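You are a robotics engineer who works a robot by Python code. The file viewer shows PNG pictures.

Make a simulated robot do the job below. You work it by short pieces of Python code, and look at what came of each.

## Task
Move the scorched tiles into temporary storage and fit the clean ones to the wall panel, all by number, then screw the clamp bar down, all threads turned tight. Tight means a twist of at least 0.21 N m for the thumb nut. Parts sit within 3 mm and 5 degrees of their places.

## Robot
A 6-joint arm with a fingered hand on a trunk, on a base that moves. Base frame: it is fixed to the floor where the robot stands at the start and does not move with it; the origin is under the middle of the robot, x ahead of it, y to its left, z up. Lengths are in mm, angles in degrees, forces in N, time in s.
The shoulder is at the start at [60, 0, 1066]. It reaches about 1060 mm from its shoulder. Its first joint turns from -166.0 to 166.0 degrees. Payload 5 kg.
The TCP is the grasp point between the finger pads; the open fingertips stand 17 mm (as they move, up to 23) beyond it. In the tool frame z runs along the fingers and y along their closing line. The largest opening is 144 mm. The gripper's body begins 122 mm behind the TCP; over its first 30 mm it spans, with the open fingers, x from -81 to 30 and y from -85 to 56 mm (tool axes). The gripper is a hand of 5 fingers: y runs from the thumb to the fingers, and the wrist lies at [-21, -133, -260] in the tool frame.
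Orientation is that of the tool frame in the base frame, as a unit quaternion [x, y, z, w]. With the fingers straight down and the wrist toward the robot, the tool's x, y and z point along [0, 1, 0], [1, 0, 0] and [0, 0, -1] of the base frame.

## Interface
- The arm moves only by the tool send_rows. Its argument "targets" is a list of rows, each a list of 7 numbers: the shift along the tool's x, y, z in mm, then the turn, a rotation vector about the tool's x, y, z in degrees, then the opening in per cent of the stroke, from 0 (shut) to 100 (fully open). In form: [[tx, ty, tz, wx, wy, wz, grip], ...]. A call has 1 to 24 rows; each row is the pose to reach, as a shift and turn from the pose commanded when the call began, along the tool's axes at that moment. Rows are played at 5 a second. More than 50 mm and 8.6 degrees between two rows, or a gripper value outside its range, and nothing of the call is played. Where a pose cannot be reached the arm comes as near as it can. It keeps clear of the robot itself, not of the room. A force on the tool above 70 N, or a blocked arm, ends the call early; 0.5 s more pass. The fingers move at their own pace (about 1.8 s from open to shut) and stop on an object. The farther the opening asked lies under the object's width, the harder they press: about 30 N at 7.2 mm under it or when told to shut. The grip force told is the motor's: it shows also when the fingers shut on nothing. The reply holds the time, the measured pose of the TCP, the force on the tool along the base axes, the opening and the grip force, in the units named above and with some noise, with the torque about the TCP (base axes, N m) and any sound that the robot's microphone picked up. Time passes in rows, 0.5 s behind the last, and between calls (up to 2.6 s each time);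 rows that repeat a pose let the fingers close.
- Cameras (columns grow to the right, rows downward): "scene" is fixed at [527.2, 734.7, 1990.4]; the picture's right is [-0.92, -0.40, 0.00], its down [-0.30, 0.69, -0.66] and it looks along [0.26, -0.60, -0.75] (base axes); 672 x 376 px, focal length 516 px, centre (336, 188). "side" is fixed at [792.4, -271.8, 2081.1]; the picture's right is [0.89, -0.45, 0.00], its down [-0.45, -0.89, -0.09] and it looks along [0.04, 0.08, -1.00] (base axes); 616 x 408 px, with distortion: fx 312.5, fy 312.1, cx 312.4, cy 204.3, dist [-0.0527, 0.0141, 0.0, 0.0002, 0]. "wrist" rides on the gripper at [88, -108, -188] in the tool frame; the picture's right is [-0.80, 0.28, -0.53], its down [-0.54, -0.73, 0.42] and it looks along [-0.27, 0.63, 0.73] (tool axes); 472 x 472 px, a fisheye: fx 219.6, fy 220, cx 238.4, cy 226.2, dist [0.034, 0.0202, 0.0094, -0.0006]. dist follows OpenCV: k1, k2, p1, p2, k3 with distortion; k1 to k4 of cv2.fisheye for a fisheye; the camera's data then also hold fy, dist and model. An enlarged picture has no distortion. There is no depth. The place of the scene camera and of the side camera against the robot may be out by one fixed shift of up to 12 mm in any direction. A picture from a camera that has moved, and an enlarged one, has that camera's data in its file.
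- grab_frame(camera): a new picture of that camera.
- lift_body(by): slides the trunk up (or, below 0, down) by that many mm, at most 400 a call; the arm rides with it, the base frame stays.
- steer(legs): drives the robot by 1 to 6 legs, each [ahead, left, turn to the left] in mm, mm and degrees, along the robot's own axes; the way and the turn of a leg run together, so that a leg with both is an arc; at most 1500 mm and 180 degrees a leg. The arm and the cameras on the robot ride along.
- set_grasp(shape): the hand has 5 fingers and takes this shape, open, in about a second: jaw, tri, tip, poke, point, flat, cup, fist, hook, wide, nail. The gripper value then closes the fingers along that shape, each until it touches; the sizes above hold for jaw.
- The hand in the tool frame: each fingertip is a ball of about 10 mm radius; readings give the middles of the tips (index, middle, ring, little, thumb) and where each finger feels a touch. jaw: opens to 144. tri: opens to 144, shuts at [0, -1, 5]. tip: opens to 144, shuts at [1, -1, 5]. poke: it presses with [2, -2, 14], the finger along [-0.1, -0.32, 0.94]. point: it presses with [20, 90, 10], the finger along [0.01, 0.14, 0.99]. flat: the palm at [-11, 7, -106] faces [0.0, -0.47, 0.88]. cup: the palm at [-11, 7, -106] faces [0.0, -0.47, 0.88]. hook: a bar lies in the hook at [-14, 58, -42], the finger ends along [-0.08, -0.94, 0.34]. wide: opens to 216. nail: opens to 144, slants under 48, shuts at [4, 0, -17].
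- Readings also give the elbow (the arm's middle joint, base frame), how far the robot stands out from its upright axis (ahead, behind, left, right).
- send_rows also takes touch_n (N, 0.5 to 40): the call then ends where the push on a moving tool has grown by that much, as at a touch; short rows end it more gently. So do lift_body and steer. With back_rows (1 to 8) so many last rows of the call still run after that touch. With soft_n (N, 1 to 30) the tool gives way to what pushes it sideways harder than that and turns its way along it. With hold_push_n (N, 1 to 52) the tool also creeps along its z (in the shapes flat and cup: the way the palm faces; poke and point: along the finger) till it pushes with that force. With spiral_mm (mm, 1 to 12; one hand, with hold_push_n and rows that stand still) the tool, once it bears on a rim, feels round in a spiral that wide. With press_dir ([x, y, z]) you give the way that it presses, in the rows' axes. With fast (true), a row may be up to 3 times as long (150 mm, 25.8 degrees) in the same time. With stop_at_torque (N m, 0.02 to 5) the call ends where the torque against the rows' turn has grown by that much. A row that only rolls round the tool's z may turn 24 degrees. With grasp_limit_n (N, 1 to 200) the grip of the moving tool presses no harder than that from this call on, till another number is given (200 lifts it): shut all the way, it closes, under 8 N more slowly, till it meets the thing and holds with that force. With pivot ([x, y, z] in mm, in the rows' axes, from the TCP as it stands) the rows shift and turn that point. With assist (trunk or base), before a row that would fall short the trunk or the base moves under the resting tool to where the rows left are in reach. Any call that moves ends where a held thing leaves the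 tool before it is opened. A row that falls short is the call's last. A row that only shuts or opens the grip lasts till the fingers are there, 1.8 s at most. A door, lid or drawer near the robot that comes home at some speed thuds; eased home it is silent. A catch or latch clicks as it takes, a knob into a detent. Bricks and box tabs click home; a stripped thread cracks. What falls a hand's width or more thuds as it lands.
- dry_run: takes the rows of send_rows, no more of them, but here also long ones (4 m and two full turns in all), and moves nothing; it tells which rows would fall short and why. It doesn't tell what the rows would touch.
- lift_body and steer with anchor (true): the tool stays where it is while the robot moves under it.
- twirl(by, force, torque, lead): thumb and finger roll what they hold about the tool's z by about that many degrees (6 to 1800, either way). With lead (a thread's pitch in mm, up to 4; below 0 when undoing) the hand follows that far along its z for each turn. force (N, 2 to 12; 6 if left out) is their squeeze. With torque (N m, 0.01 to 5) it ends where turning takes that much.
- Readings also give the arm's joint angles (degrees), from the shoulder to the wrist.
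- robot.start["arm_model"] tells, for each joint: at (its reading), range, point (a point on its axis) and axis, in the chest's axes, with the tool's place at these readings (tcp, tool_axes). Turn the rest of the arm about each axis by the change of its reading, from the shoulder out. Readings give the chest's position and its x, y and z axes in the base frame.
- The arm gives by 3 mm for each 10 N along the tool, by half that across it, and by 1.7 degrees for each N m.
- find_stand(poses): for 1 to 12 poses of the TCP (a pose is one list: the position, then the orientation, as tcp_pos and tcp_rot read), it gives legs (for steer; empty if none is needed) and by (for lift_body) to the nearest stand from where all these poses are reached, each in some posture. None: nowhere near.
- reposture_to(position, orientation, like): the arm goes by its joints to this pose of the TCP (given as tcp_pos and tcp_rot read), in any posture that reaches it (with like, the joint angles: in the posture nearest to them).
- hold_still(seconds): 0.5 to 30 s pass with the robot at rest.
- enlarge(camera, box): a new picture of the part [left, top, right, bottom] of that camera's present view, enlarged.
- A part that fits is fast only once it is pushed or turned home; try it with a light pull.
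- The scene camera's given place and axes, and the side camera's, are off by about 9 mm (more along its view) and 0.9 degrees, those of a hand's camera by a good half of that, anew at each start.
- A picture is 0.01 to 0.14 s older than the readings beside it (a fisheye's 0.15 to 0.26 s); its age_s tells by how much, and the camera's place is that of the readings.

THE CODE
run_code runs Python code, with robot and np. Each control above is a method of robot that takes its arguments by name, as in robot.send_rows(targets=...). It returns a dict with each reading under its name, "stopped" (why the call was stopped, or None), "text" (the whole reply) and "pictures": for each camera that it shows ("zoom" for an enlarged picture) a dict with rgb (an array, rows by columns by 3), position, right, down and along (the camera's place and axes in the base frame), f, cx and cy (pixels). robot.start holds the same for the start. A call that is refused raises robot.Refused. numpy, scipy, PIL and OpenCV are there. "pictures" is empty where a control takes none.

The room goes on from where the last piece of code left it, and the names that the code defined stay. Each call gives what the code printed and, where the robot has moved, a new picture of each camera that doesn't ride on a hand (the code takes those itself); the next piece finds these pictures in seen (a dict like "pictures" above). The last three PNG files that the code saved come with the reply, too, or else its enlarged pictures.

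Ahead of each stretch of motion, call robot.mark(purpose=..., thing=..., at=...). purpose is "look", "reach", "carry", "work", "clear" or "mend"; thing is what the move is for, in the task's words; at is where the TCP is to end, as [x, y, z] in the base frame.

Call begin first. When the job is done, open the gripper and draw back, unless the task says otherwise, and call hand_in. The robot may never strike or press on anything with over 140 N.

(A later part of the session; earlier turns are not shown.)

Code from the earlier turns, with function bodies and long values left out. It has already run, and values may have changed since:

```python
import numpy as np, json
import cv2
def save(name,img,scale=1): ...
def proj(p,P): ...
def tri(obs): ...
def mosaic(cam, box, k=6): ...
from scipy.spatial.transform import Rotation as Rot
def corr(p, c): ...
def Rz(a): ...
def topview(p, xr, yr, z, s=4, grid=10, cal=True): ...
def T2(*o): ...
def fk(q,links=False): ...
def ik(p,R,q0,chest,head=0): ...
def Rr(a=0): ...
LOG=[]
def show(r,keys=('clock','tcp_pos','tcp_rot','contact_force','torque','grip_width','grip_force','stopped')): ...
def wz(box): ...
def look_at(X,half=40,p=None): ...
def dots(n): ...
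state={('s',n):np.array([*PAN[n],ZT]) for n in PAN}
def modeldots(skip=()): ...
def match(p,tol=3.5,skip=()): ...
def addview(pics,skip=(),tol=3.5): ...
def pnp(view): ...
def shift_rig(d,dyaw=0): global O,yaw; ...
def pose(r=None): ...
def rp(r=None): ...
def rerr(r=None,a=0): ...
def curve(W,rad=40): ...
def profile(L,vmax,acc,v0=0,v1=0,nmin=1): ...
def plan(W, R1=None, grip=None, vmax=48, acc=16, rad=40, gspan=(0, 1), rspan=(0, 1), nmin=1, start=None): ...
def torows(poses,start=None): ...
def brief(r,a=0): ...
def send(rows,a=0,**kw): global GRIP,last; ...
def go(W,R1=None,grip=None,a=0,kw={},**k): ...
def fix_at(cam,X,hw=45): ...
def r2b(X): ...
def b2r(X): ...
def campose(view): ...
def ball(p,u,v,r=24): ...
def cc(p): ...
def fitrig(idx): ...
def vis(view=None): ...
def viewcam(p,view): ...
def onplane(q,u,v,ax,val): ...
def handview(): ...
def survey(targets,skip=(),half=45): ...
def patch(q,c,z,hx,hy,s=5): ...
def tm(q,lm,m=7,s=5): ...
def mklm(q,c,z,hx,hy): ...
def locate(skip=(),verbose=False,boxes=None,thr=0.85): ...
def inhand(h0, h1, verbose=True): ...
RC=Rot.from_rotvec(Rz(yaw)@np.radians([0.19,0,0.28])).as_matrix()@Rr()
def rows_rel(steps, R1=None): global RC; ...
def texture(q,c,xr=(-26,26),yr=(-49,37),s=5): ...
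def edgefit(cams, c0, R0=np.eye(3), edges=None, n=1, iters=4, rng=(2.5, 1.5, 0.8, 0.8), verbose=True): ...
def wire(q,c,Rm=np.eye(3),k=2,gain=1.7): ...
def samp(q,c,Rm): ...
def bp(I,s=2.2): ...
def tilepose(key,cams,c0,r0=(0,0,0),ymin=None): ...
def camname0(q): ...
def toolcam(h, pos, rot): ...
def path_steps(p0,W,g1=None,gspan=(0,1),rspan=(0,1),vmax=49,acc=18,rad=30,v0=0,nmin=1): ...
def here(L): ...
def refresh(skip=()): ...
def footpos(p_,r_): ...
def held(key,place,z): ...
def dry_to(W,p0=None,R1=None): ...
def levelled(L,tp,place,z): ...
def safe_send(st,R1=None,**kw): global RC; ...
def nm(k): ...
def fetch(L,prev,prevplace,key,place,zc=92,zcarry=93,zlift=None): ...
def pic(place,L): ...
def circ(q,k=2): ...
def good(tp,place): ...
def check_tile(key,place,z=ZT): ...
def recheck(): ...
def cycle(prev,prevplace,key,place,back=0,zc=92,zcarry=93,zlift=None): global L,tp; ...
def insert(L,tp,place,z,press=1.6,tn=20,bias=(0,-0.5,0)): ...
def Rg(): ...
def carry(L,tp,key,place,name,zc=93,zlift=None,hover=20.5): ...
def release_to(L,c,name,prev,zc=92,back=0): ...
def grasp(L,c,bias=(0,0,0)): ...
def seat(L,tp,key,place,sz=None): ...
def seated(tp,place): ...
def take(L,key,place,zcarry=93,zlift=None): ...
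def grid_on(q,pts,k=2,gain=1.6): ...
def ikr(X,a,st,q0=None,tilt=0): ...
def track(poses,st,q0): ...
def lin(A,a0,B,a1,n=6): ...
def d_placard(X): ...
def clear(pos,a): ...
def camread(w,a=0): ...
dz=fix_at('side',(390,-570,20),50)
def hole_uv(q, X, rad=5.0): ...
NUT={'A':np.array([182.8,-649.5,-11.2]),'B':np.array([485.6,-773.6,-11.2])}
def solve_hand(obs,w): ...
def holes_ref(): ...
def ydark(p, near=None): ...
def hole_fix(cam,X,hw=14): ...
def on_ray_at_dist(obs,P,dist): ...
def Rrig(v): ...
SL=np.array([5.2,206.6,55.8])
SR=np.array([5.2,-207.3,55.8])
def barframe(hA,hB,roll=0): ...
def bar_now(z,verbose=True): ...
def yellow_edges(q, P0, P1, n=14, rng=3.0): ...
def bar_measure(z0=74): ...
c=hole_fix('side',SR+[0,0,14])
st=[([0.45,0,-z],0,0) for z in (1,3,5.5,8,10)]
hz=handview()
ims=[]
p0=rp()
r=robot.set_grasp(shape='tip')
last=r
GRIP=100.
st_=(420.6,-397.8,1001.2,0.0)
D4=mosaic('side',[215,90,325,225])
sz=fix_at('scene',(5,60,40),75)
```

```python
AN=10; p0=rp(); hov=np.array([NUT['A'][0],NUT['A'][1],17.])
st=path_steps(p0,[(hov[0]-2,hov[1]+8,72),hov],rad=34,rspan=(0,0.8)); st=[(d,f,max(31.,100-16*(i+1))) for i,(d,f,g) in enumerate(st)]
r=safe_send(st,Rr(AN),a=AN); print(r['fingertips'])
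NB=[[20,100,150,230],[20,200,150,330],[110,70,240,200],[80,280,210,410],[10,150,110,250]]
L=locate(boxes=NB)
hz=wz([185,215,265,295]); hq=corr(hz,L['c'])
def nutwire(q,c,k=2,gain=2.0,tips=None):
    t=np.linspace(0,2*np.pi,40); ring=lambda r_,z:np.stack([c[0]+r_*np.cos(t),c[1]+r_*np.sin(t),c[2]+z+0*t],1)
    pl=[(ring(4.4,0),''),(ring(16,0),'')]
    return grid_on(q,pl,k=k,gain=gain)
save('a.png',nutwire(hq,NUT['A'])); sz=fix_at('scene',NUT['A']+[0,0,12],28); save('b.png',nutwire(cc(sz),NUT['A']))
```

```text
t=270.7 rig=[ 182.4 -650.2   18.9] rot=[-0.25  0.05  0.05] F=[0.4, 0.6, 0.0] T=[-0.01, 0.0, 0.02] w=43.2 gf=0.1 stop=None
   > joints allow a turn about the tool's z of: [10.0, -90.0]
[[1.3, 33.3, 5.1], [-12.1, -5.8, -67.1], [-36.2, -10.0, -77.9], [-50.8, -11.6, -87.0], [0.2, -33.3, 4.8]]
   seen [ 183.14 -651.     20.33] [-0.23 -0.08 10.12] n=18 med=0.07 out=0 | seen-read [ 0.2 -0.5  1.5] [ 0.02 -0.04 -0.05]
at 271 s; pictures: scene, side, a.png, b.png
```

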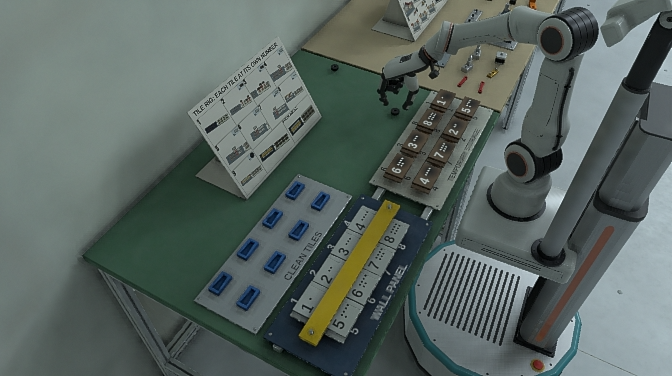

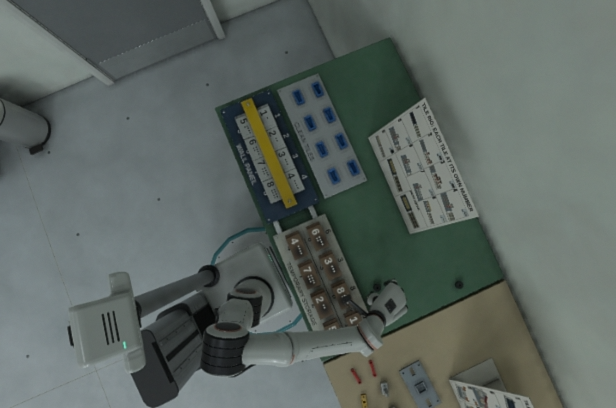

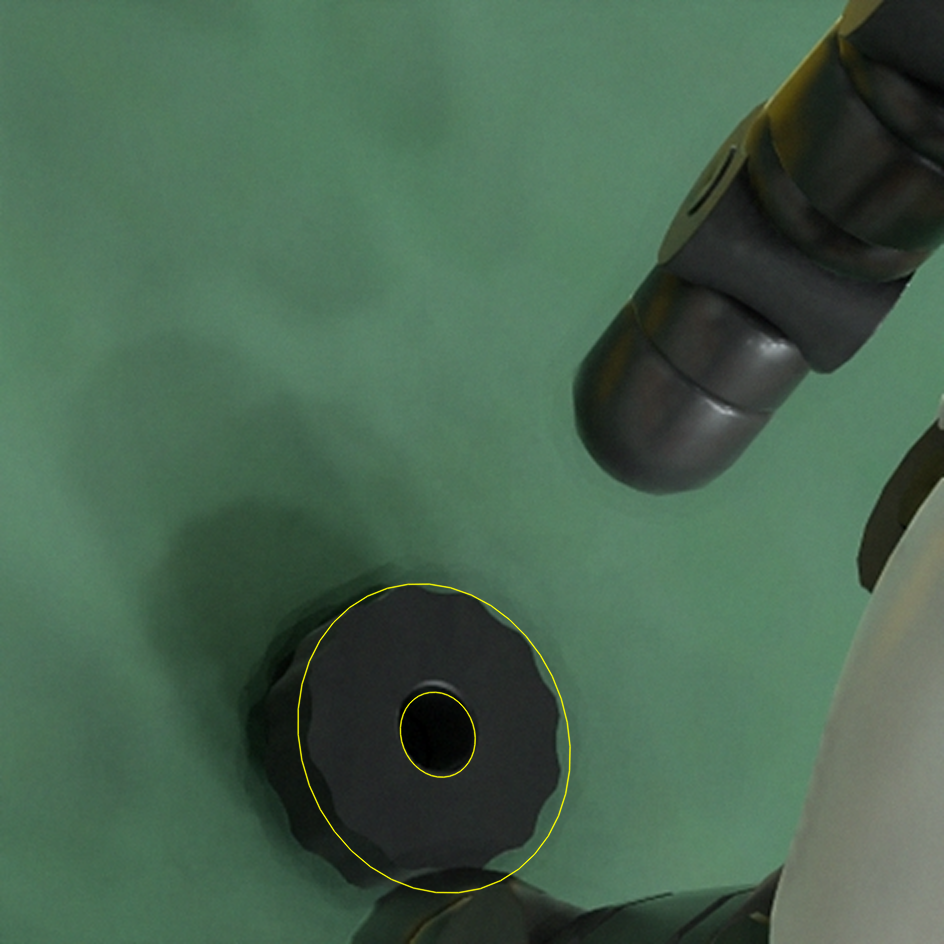

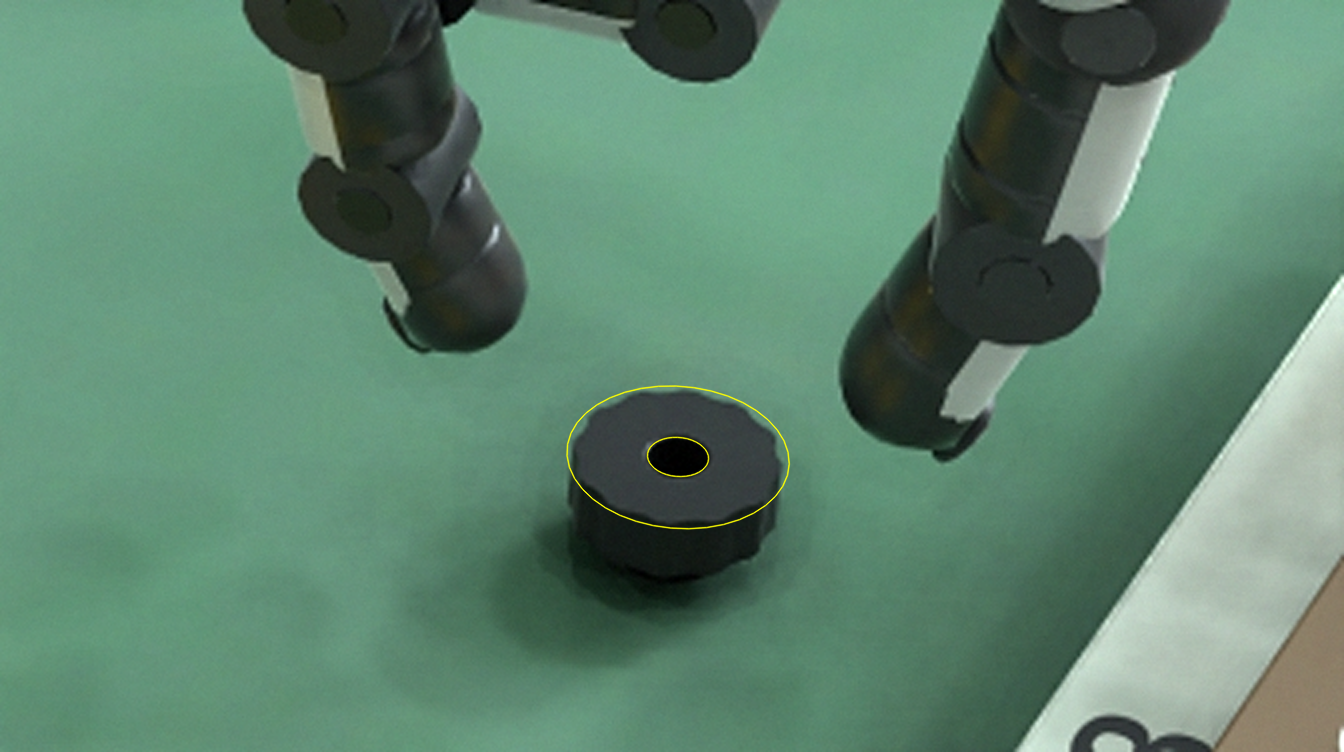

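```python
def pick_nut(L,c,a):
    ty=Rz(np.radians(a))@[1,0,0]; tx=Rz(np.radians(a))@[0,1,0]
    goal=np.array([c[0],c[1],-10.0])-1.4*ty-0.5*tx; d=goal-L['pos']; n=int(np.ceil(-d[2]/4.8))
    r=send(rows_rel([(d*[min(1,3*f),min(1,3*f),f],1,GRIP) for f in np.linspace(0,1,n+1)[1:]]),a=a,touch_n=2.5)
    r=send(rows_rel([([0,0,0],1,0)]),a=a,grasp_limit_n=10); print(r['fingertips']); return r
r=pick_nut(L,NUT['A']+[0.4,0.3,0],AN)
L=locate(boxes=NB); hz=wz([185,215,265,295]); hq=corr(hz,L['c'])
save('a.png',nutwire(hq,NUT['A'])); sz=fix_at('scene',NUT['A']+[0,0,5],28); save('b.png',nutwire(cc(sz),NUT['A']))
```

```text
t=272.8 rig=[ 181.7 -649.4   -5.8] rot=[-0.23 -0.11  0.05] F=[-1.0, 0.3, 0.3] T=[0.01, -0.03, 0.04] w=43.1 gf=0.0 stop=stopped in row 7: the force on the tool changed by as much as was asked; the commanded pose now lies on the row's line, as far along as the tool got
   > touch: [[4.3, 35.9, 18.0], -, -, -, -]
   > joints allow a turn about the tool's z of: [10.0, -90.0]
   > stopped in row 7: the force on the tool changed by as much as was asked; the commanded pose now lies on the row's line, as far along as the tool got
t=274.3 rig=[ 181.6 -649.5   -5.9] rot=[-0.25  0.05  0.05] F=[0.4, 0.0, 0.3] T=[-0.01, -0.05, 0.01] w=23.9 gf=9.7 stop=None
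   > mean force: [0.31, -0.08, 0.9]
   > touch: [[1.2, 12.0, 6.9], -, -, -, [0.5, -16.1, 4.0]]
   > joints allow a turn about the tool's z of: [10.0, -90.0]
[[0.4, 20.3, 6.0], [-12.4, -5.9, -74.6], [-35.3, -9.4, -85.3], [-50.1, -9.8, -94.7], [-0.6, -23.9, 3.9]]
   seen [ 181.75 -648.49   -6.26] [-0.21 -0.07 10.11] n=16 med=0.07 out=0 | seen-read [-0.4  2.   0.3] [ 0.05 -0.03  0.07]
at 274 s; pictures: scene, side, a.png, b.png
```

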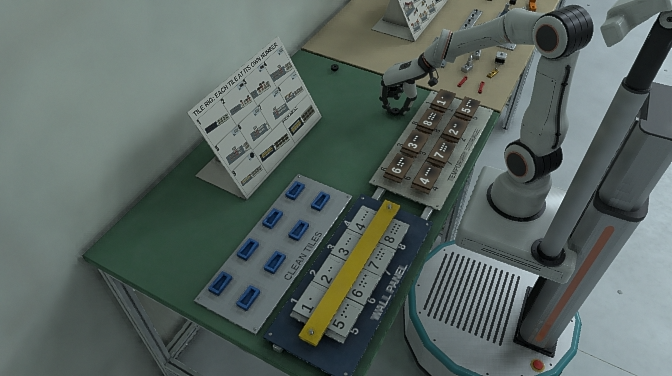

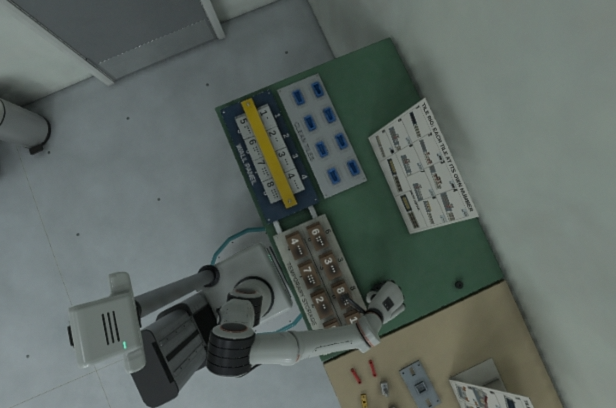

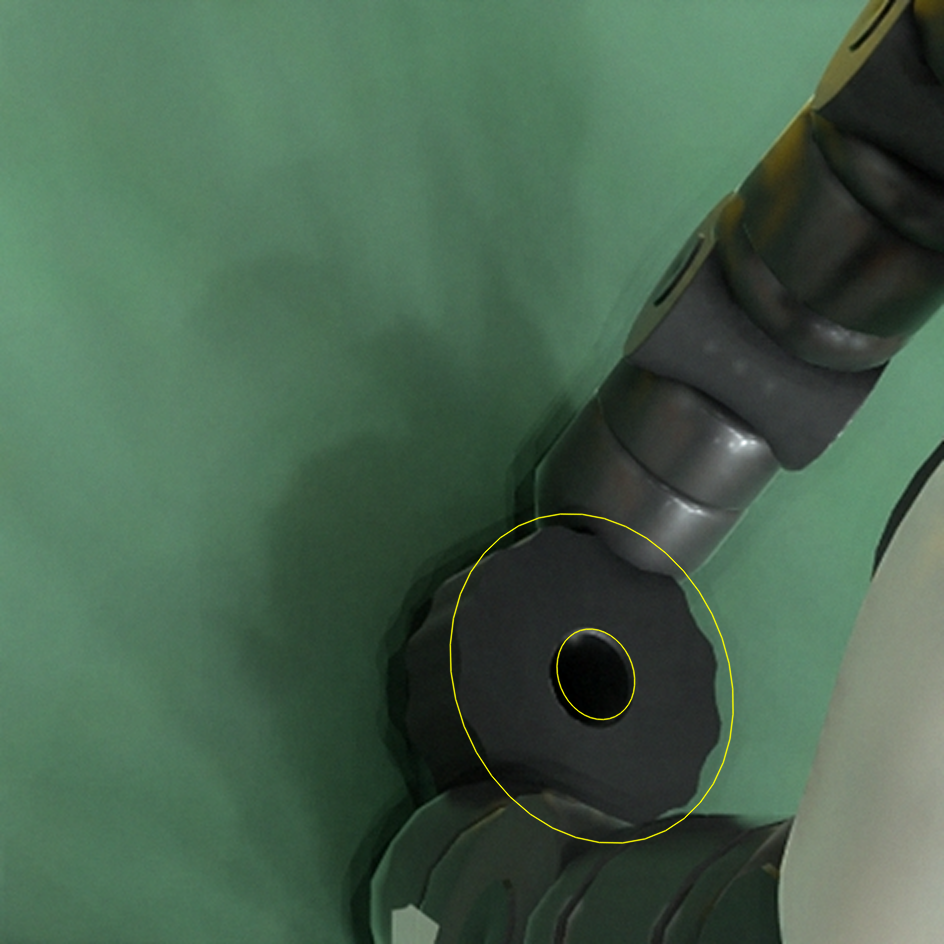

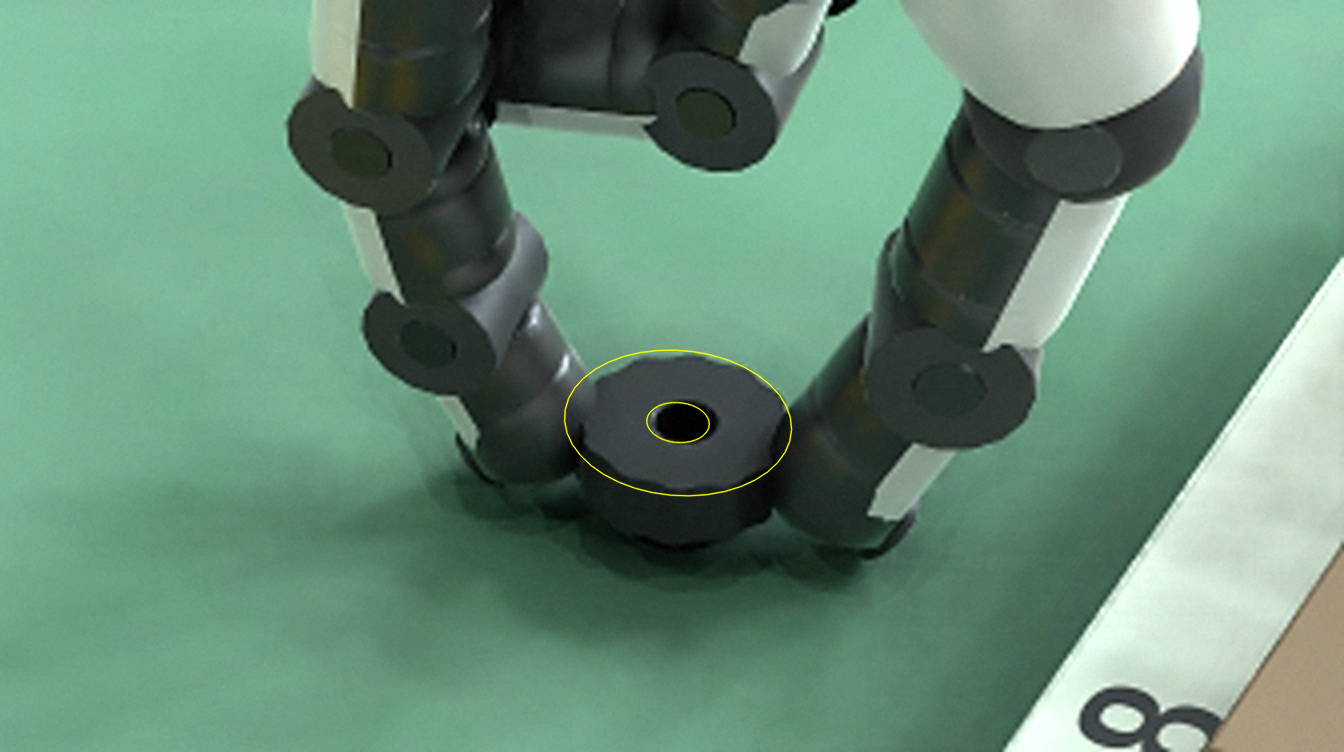

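```python
NH0=hz; noff=np.array([182.4,-649.7,-11.2])-L['pos']
hov=SR+[0,0,15.5+5.5]-noff
robot.mark(purpose='carry',thing='thumb nut',at=r2b(hov-[0,0,7]).round(0).tolist())
st=path_steps(L['pos'],[(*L['pos'][:2],70),(hov[0]+4,hov[1]-12,100),hov],rad=30,acc=14)
r=safe_send(st,a=AN); print(r['fingertips'],r['joint angles'])
for k in list(state):
    if k[0]=='c': pass
L=locate(); hz=wz([185,215,265,295]); hq=corr(hz,L['c']); c=L['pos']+noff; print('nut by hand',(c-SR).round(2))
sz=fix_at('scene',SR+[0,0,12],24); dz=fix_at('side',SR+[0,0,12],24)
save('a.png',np.hstack([nutwire(corr(NH0,L['c']),c,k=1)*0+np.clip(NH0['rgb']*2.0,0,255).astype(np.uint8),nutwire(hq,c,k=1)]),1.6); save('b.png',nutwire(cc(sz),c,gain=1.5)); save('c.png',nutwire(cc(dz),c,k=1,gain=1.5))
```

```text
Traceback (most recent call last):
  File "code86", line 6, in <module>
    r=safe_send(st,a=AN); print(r['fingertips'],r['joint angles'])
  File "code36", line 9, in safe_send
    RC=R0; raise RuntimeError(d)
           ^^^^^^^^^^^^^^^^^^^^^
RuntimeError: would fall short: row 9, 10, 11, 12, 13, 14, 15 (row 9: the arm would meet the robot's body; short by 30.0 mm and 0.0 degrees; another posture of the arm reaches the last pose; with assist the robot looks for a place from which the rows are in reach)
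fingertips at the last pose, as now bent (base frame): [[807.0, -129.0, 946.0], [782.0, -144.0, 1027.0], [781.0, -167.0, 1038.0], [782.0, -183.0, 1047.0], [762.0, -135.0, 948.0]]
at 274 s; pictures: scene, side
```

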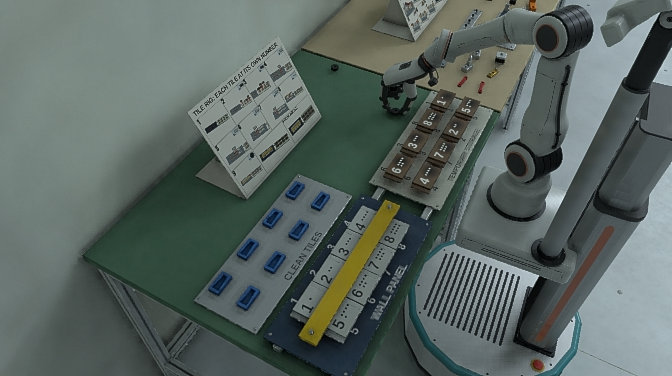

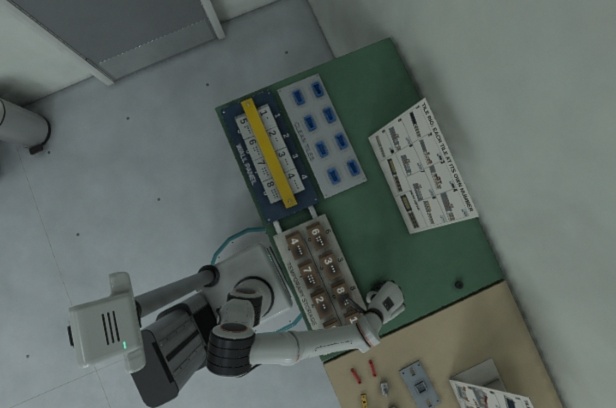

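```python
AR=0
dRz=Rz(np.radians(AR-AN)); noff2=dRz@noff; hov=SR+[0,0,15.5+5.5]-noff2
st=path_steps(L['pos'],[(*L['pos'][:2],68),(125,-340,92),(hov[0]+12,hov[1]-8,98),hov],rad=32,acc=14,rspan=(0.2,0.85))
q=np.array(last['joint angles'])
for d,f,g in st:
    q,e,sv=ikr(L['pos']+d,AN+(AR-AN)*f,st_,q); print((L['pos']+d).round(0),q.round(0),round(sv),round(e))
r=safe_send(st,Rr(AR),a=AR); print(r['fingertips'],r['joint angles']); noff=noff2
L=locate(); hz=wz([185,215,265,295]); hq=corr(hz,L['c']); c=L['pos']+noff; print('nut by hand',(c-SR).round(2))
sz=fix_at('scene',SR+[0,0,12],24); dz=fix_at('side',SR+[0,0,12],24)
save('a.png',np.hstack([np.clip(NH0['rgb']*2.0,0,255).astype(np.uint8),nutwire(hq,c,k=1)]),1.6); save('b.png',nutwire(cc(sz),c,gain=1.5)); save('c.png',nutwire(cc(dz),c,k=1,gain=1.5))
```

```text
[ 182. -648.    1.] [ 34.   1.   0. 127.  38.  37. -87.] 71 0
[ 182. -648.   21.] [ 34.  -1.   0. 126.  34.  39. -83.] 76 0
[ 181. -643.   55.] [ 33.  -5.   0. 124.  28.  43. -78.] 82 0
[ 173. -601.   72.] [ 28. -10.   0. 127.  24.  42. -69.] 78 0
[ 164. -553.   75.] [ 21. -15.   0. 131.  19.  39. -56.] 68 0
[ 155. -506.   79.] [ 13. -18.   0. 133.  10.  36. -39.] 60 0
[ 147. -458.   83.] [  3. -21.   0. 135.  -2.  34. -20.] 56 0
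[ 138. -410.   87.] [ -6. -22.   0. 135. -15.  35.   0.] 56 0
[ 129. -362.   90.] [-16. -22.   0. 134. -28.  38.  19.] 62 0
[ 106. -319.   93.] [-26. -22.   0. 134. -39.  44.  34.] 71 0
[  75. -282.   95.] [-36. -23.   0. 135. -47.  50.  45.] 82 0
[  45. -246.   96.] [-45. -22.   0. 134. -52.  57.  54.] 92 0
[  22. -221.   96.] [-52. -21.   0. 133. -55.  61.  59.] 100 0
[   9. -209.   87.] [-55. -20.   0. 134. -57.  62.  63.] 102 0
[   5. -206.   82.] [-56. -20.   0. 134. -57.  62.  64.] 103 0
t=278.4 rig=[   3.8 -205.9   80. ] rot=[-0.41  0.07  0.4 ] F=[0.7, -0.4, -0.1] T=[0.0, 0.04, -0.03] w=22.2 gf=10.9 stop=None
   > touch: [[1.0, 12.8, 6.2], -, -, -, [0.8, -16.2, 3.4]]
   > joints allow a turn about the tool's z of: [180.0, -30.0]
[[0.4, 20.3, 6.0], [-12.7, -2.9, -84.2], [-36.4, -7.0, -93.5], [-52.9, -8.0, -101.3], [1.5, -25.5, 3.6]] [-56.1, -19.7, 0.0, 134.1, -57.4, 61.5, 64.2]
   seen [   3.93 -204.08   80.25] [-0.65 -0.3   0.27] n=69 med=0.28 out=0 | seen-read [-0.6  3.6  0.7] [-0.09 -0.29 -0.16]
nut by hand [-0.84  1.92 19.51]
at 278 s; pictures: scene, side, a.png, b.png, c.png
```

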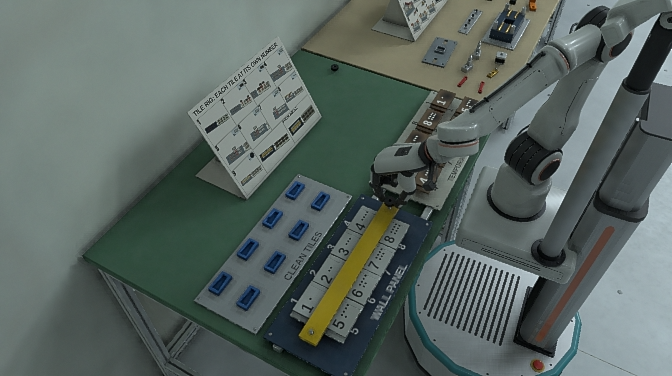

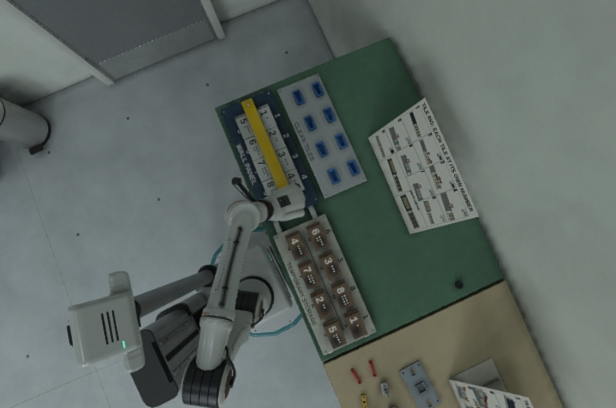

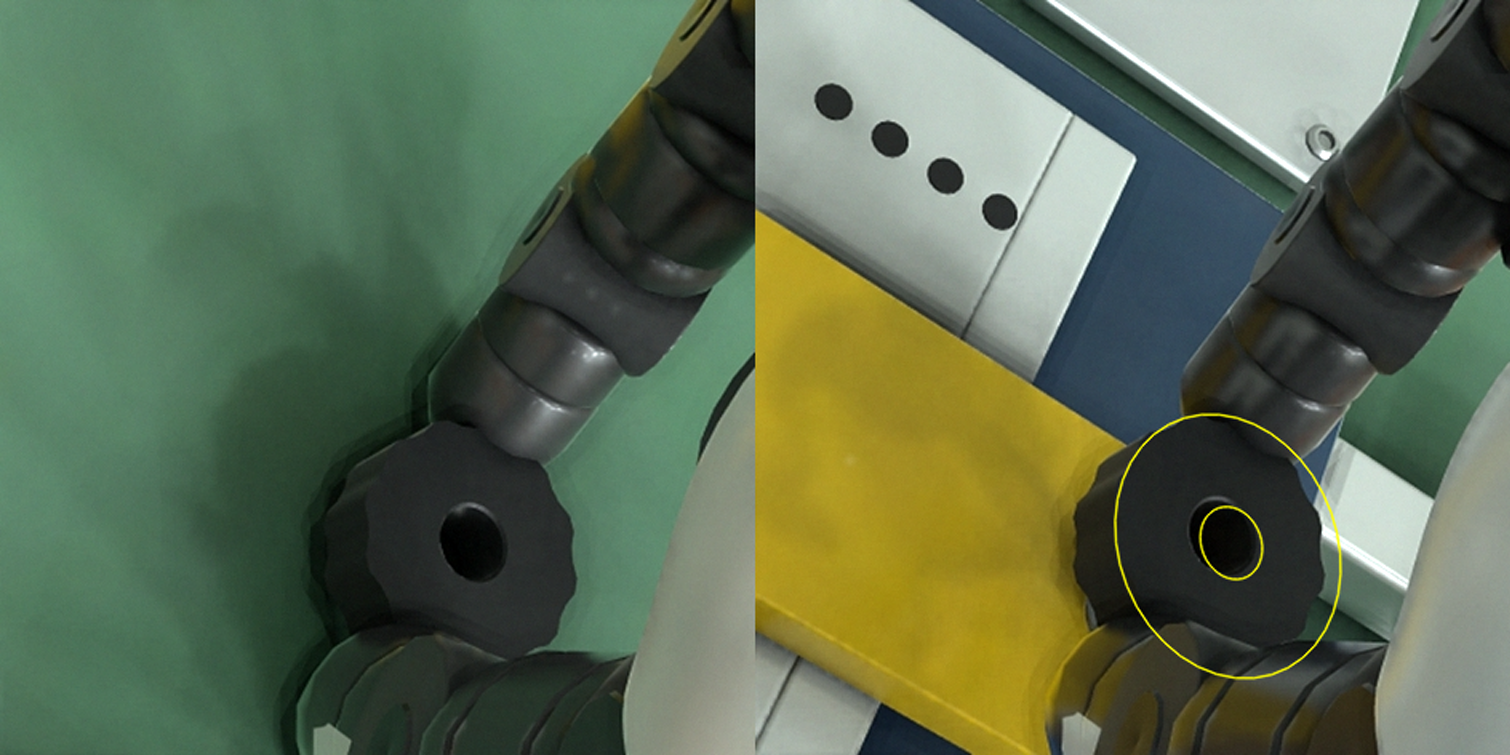

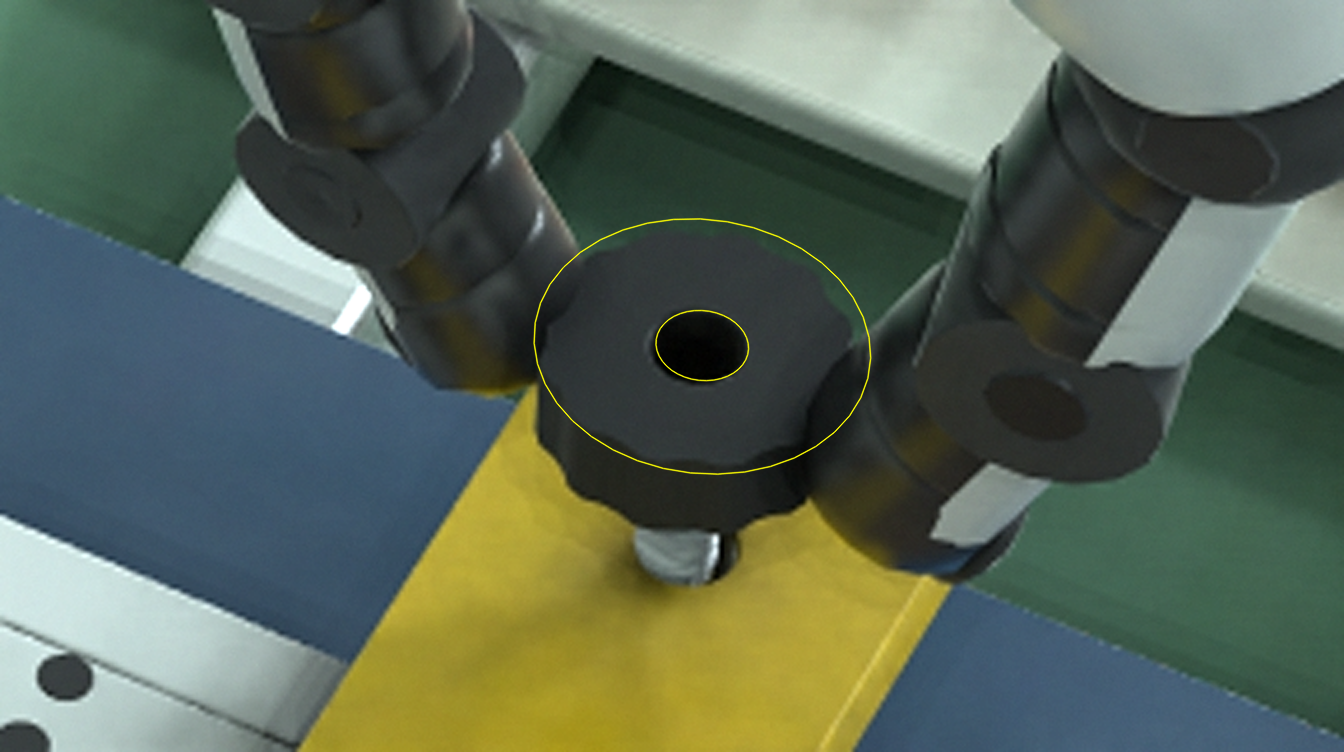

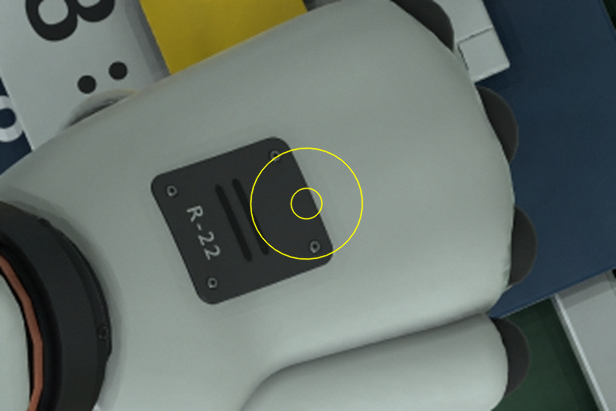

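```python
def nut_hole(q,c):
    # centre of the nut's top hole: darkest blob near the guess, rim included
    u,v=proj(q,r2b(c))[0]; e=proj(q,r2b([np.array(c)+[4.4,0,0],np.array(c)+[0,4.4,0]]))-[u,v]; R=int(np.linalg.svd(e)[1][0]*2.0)
    g=cv2.GaussianBlur(cv2.cvtColor(q['rgb'],cv2.COLOR_RGB2GRAY).astype(np.float32),(0,0),1.0)
    x0,y0=int(u)-R,int(v)-R; wd=g[y0:y0+2*R+1,x0:x0+2*R+1]; face=np.median(wd); dark=np.percentile(wd,3)
    m=(wd<0.5*(face+dark)+0.15*(face-dark)).astype(np.uint8); n,lab,stt,ce=cv2.connectedComponentsWithStats(m)
    i=min(range(1,n),key=lambda i:np.hypot(ce[i,0]-R,ce[i,1]-R)-np.sqrt(stt[i,4]))
    cnt=max(cv2.findContours((lab==i).astype(np.uint8),cv2.RETR_EXTERNAL,cv2.CHAIN_APPROX_NONE)[0],key=len); el=cv2.fitEllipse(cnt)
    return el[0][0]+x0,el[0][1]+y0
def nutmodel(q,c,rv=(0,0,0),k=2,gain=3.0,crop=None):
    t=np.linspace(0,2*np.pi,50); Rm=Rot.from_rotvec(np.radians(rv)).as_matrix()
    ring=lambda r_,z:np.array(c)+np.stack([r_*np.cos(t),r_*np.sin(t),z+0*t],1)@Rm.T
    im=grid_on(q,[(ring(4.6,0),''),(ring(15.15,0),''),(ring(15.15,-10.5),'')],k=k,gain=gain)
    u,v=(proj(q,r2b(np.array(c)-[0,0,5]))[0]*k).astype(int); h=crop or 250
    return cv2.copyMakeBorder(im,h,h,h,h,cv2.BORDER_CONSTANT)[v:v+2*h,u:u+2*h]
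sq=cc(sz); a=nut_hole(hq,c); b=nut_hole(sq,c); X,e=tri([(hq,*a),(sq,*b)]); cn=b2r(X); print(np.round(a,1),np.round(b,1),(cn-SR).round(2),np.round(e,2))
save('a.png',np.hstack([nutmodel(hq,cn),nutmodel(sq,cn)]),1.6)
```

```text
[291.5 335.8] [348.8 173.2] [-1.22  3.48 20.56] [0.33 0.33]
at 278 s; pictures: a.png
```

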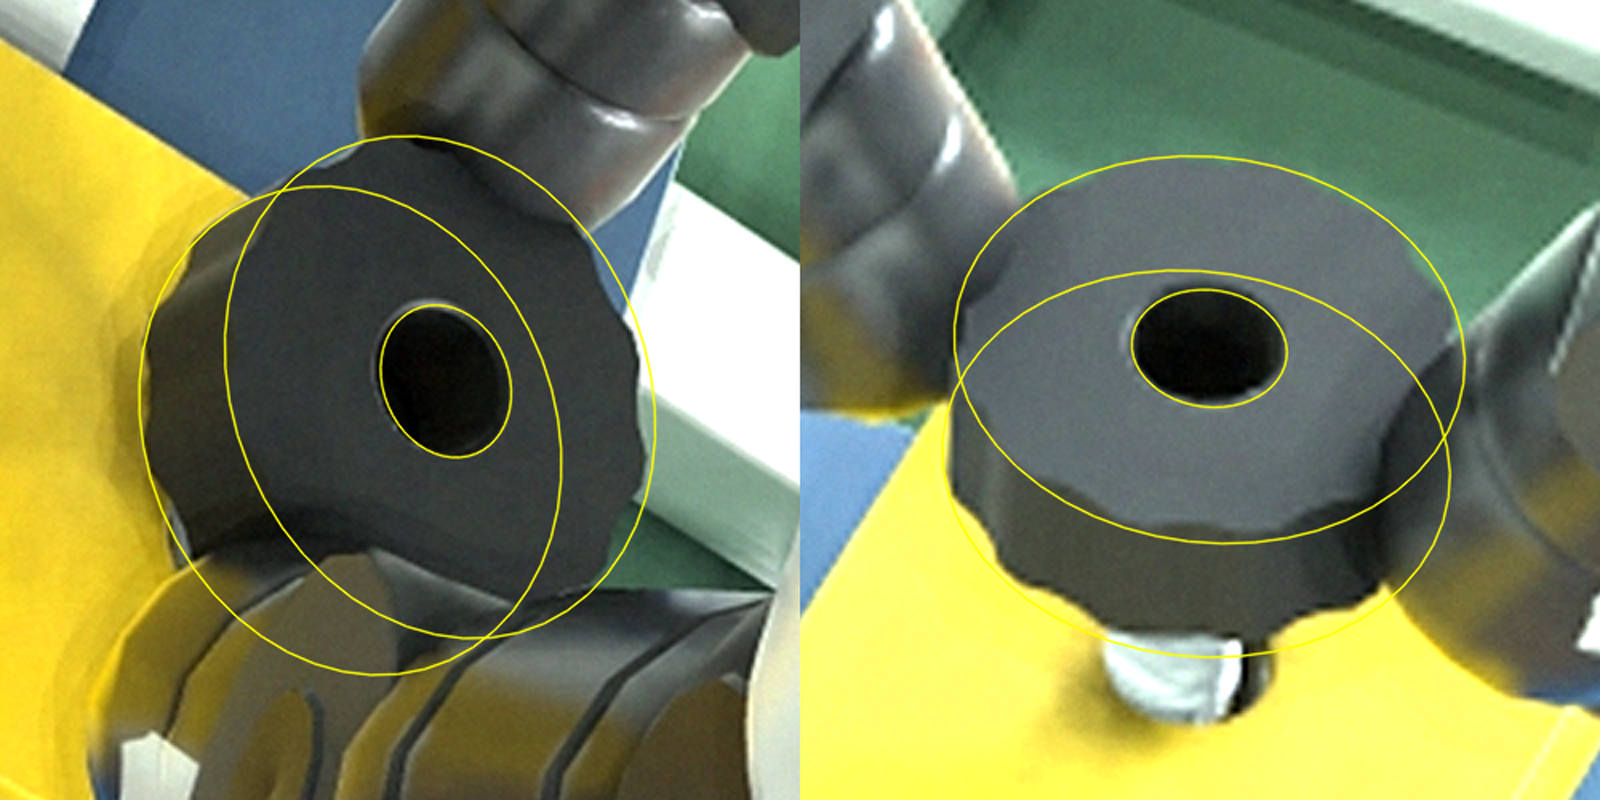

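```python
r=robot.hold_still(seconds=0.5); last=r; LOG.append(r); brief(r)
def locate_fixed(boxes=None):
    global state
    keep=dict(state)
    for k in state:
        if k[0]=='c': state[k]=None
    refresh()
    try: return locate(boxes=boxes)
    finally: state.update(keep); refresh()
FB=[[20,100,150,230],[20,200,150,330],[130,175,260,305],[80,280,210,410],[110,70,240,200],[190,70,320,200],[10,250,110,350],[150,310,270,430]]
L1=locate(); L=locate_fixed(FB)
hz=wz([185,215,265,295]); sz=fix_at('scene',SR+[0,0,12],24); sq=cc(sz)
for LL in (L1,L):
    hq=corr(hz,LL['c']); c=LL['pos']+noff; a=nut_hole(hq,c); b=nut_hole(sq,c); X,e=tri([(hq,*a),(sq,*b)]); cn=b2r(X); print('by hand',(c-SR).round(2),'tri',(cn-SR).round(2),np.round(e,2))
save('a.png',np.hstack([nutmodel(hq,cn),nutmodel(sq,cn)]),1.6)
```

```text
t=278.9 rig=[   5.  -205.1   79.3] rot=[-0.41  0.07 -0.08] F=[0.7, 0.2, -0.4] T=[-0.01, 0.01, 0.03] w=22.2 gf=9.3 stop=None
   > mean force: [-0.19, 0.06, -0.47]
   > touch: [[1.3, 12.3, 6.5], -, -, -, [1.4, -15.9, 4.0]]
   seen [   3.96 -204.66   80.11] [-0.6  -0.27 -0.26] n=73 med=0.31 out=0 | seen-read [-0.2  1.1  1.3] [-0.08 -0.24 -0.16]
   seen [   4.73 -204.59   79.8 ] [-0.49  0.   -0.18] n=16 med=0.07 out=0 | seen-read [0.6 1.2 1. ] [ 0.03  0.03 -0.08]
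by hand [-0.8   1.34 19.38] tri [-0.1   2.02 17.7 ] [0.12 0.12]
by hand [-0.04  1.41 19.06] tri [-0.35  2.89 18.92] [0.25 0.25]
at 279 s; pictures: scene, side, a.png
```

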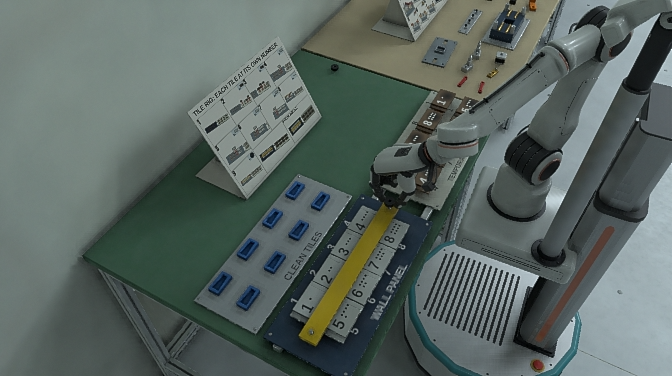

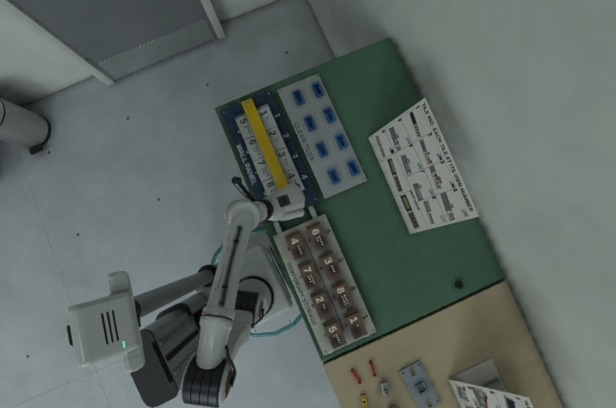

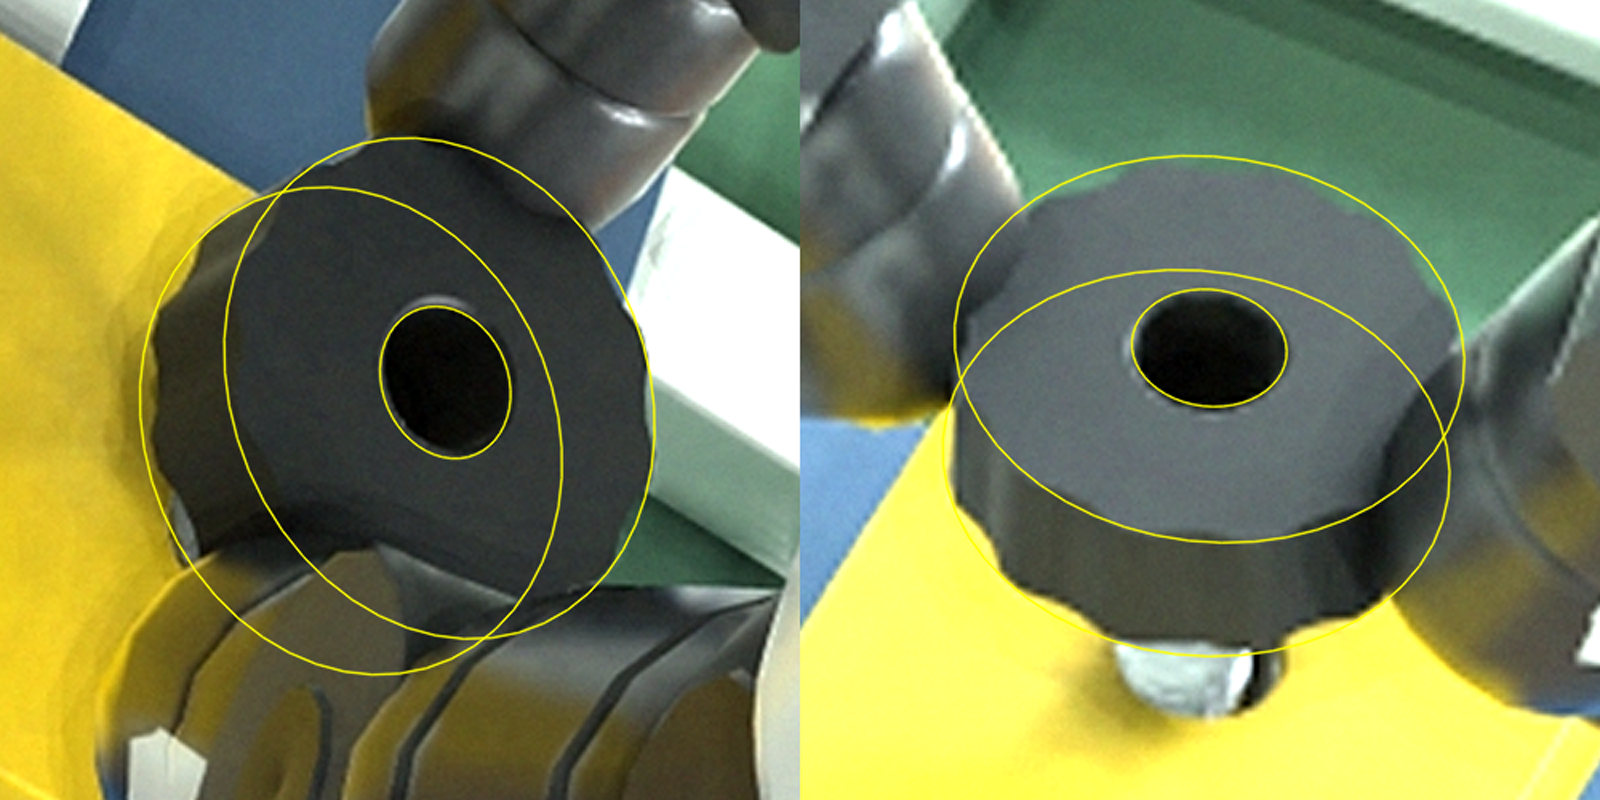

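```python
print(np.round(a,1))
d=SR-cn; 
st=[([d[0]+0.1,d[1]+0.1,-z],0,0) for z in (0.5,1.5,3,4.5,6,7.5)]
r=send(rows_rel(st),touch_n=3)
def nut_now(S_,guess,boxes=FB):
    global L
    L=locate_fixed(boxes); hz=wz([185,215,265,295]); hq=corr(hz,L['c']); sq=cc(fix_at('scene',S_+[0,0,8],24))
    c=L['pos']+guess; a=nut_hole(hq,c); b=nut_hole(sq,c); X,e=tri([(hq,*a),(sq,*b)]); cn=b2r(X)
    print('   nut',(cn-S_).round(2),np.round(e,2),'in hand',(cn-L['pos']).round(2),np.round(a,1))
    save('a.png',np.hstack([nutmodel(hq,cn),nutmodel(sq,cn)]),1.6); return cn
g0=cn-L['pos']
cn=nut_now(SR,g0)
```

```text
[291.5 335.7]
t=280.5 rig=[   4.4 -208.4   71. ] rot=[-0.41  0.07 -0.08] F=[0.3, 1.2, -0.6] T=[0.01, -0.04, 0.0] w=22.2 gf=10.2 stop=None
   > touch: [[0.8, 13.5, 5.4], -, -, -, [0.4, -16.3, 4.0]]
   > joints allow a turn about the tool's z of: [180.0, -30.0]
   seen [   5.31 -208.16   73.07] [-0.54  0.01 -0.12] n=16 med=0.07 out=0 | seen-read [0.5 0.6 0.8] [ 0.03 -0.01  0.02]
   nut [ 0.33 -0.78 11.38] [0.61 0.61] in hand [ 0.22  0.08 -5.89] [291.5 335.7]
at 281 s; pictures: scene, side, a.png
```

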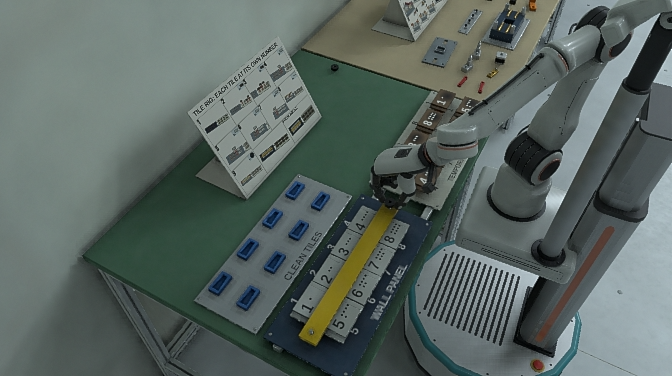

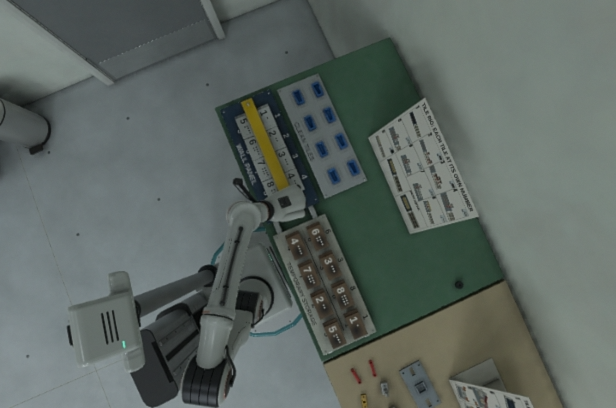

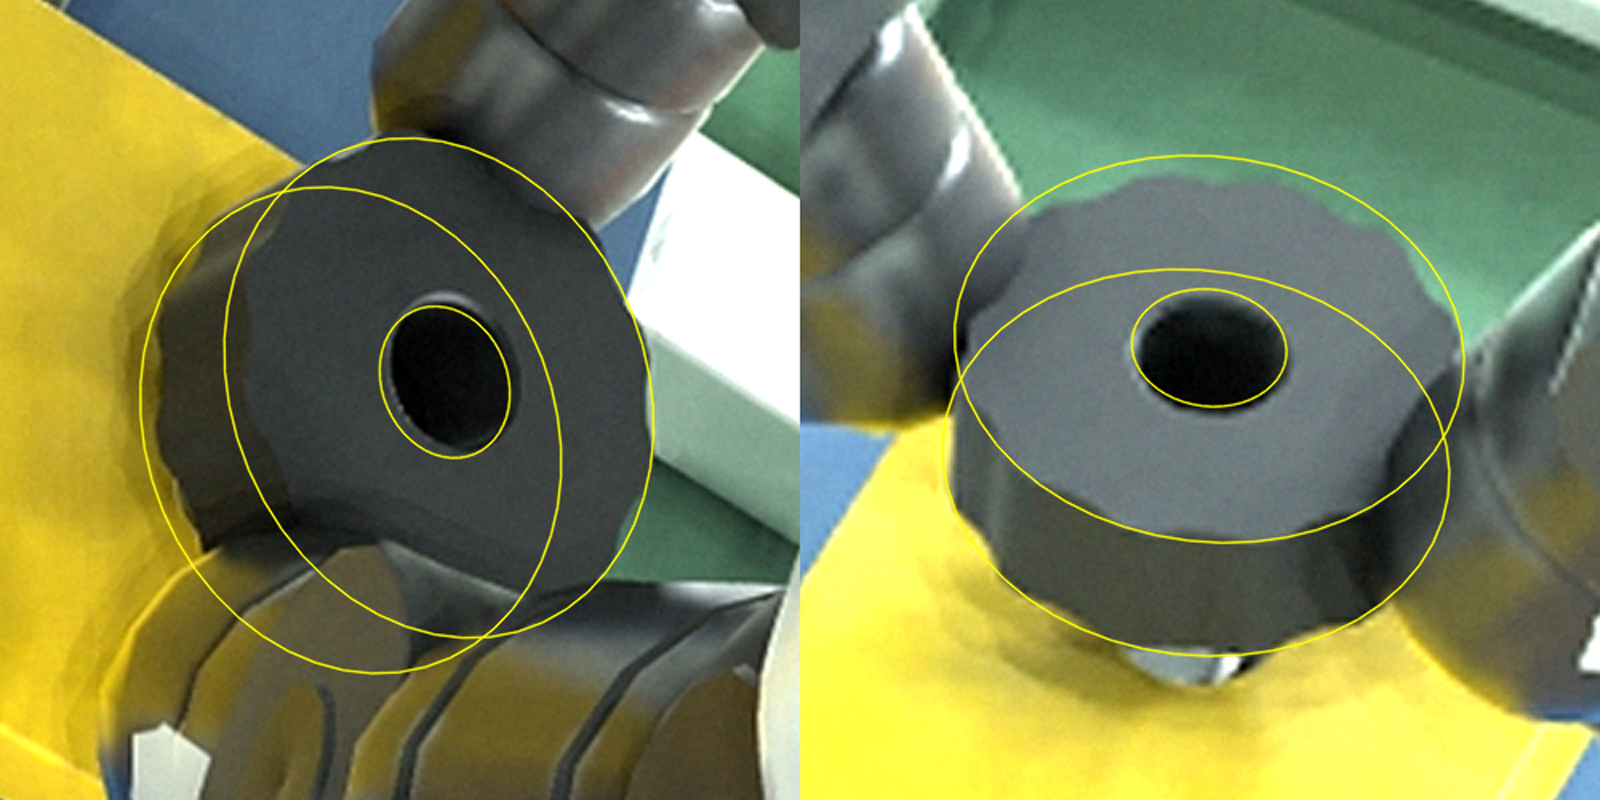

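```python
r=send(rows_rel([([0,0.4,-z],0,0) for z in (1,2,3,4,5,5)]),touch_n=2.5)
cn=nut_now(SR,g0)
```

```text
t=281.9 rig=[   5.2 -207.3   70.7] rot=[-0.4  -0.09 -0.08] F=[0.9, 2.6, -1.9] T=[0.0, -0.03, 0.03] w=22.1 gf=9.9 stop=stopped in row 4: the force on the tool changed by as much as was asked; the commanded pose now lies on the row's line, as far along as the tool got
   > touch: [[0.7, 12.7, 5.9], -, -, -, [2.1, -16.0, 4.1]]
   > joints allow a turn about the tool's z of: [180.0, -30.0]
   > stopped in row 4: the force on the tool changed by as much as was asked; the commanded pose now lies on the row's line, as far along as the tool got
   seen [   4.91 -207.6    69.99] [-0.52 -0.05 -0.13] n=15 med=0.07 out=0 | seen-read [-0.2  1.9  0.3] [ 0.04  0.03 -0.11]
   nut [-0.29  0.78  9.14] [0.28 0.28] in hand [-0.01  1.08 -5.04] [287.8 333.9]
at 282 s; pictures: scene, side, a.png
```

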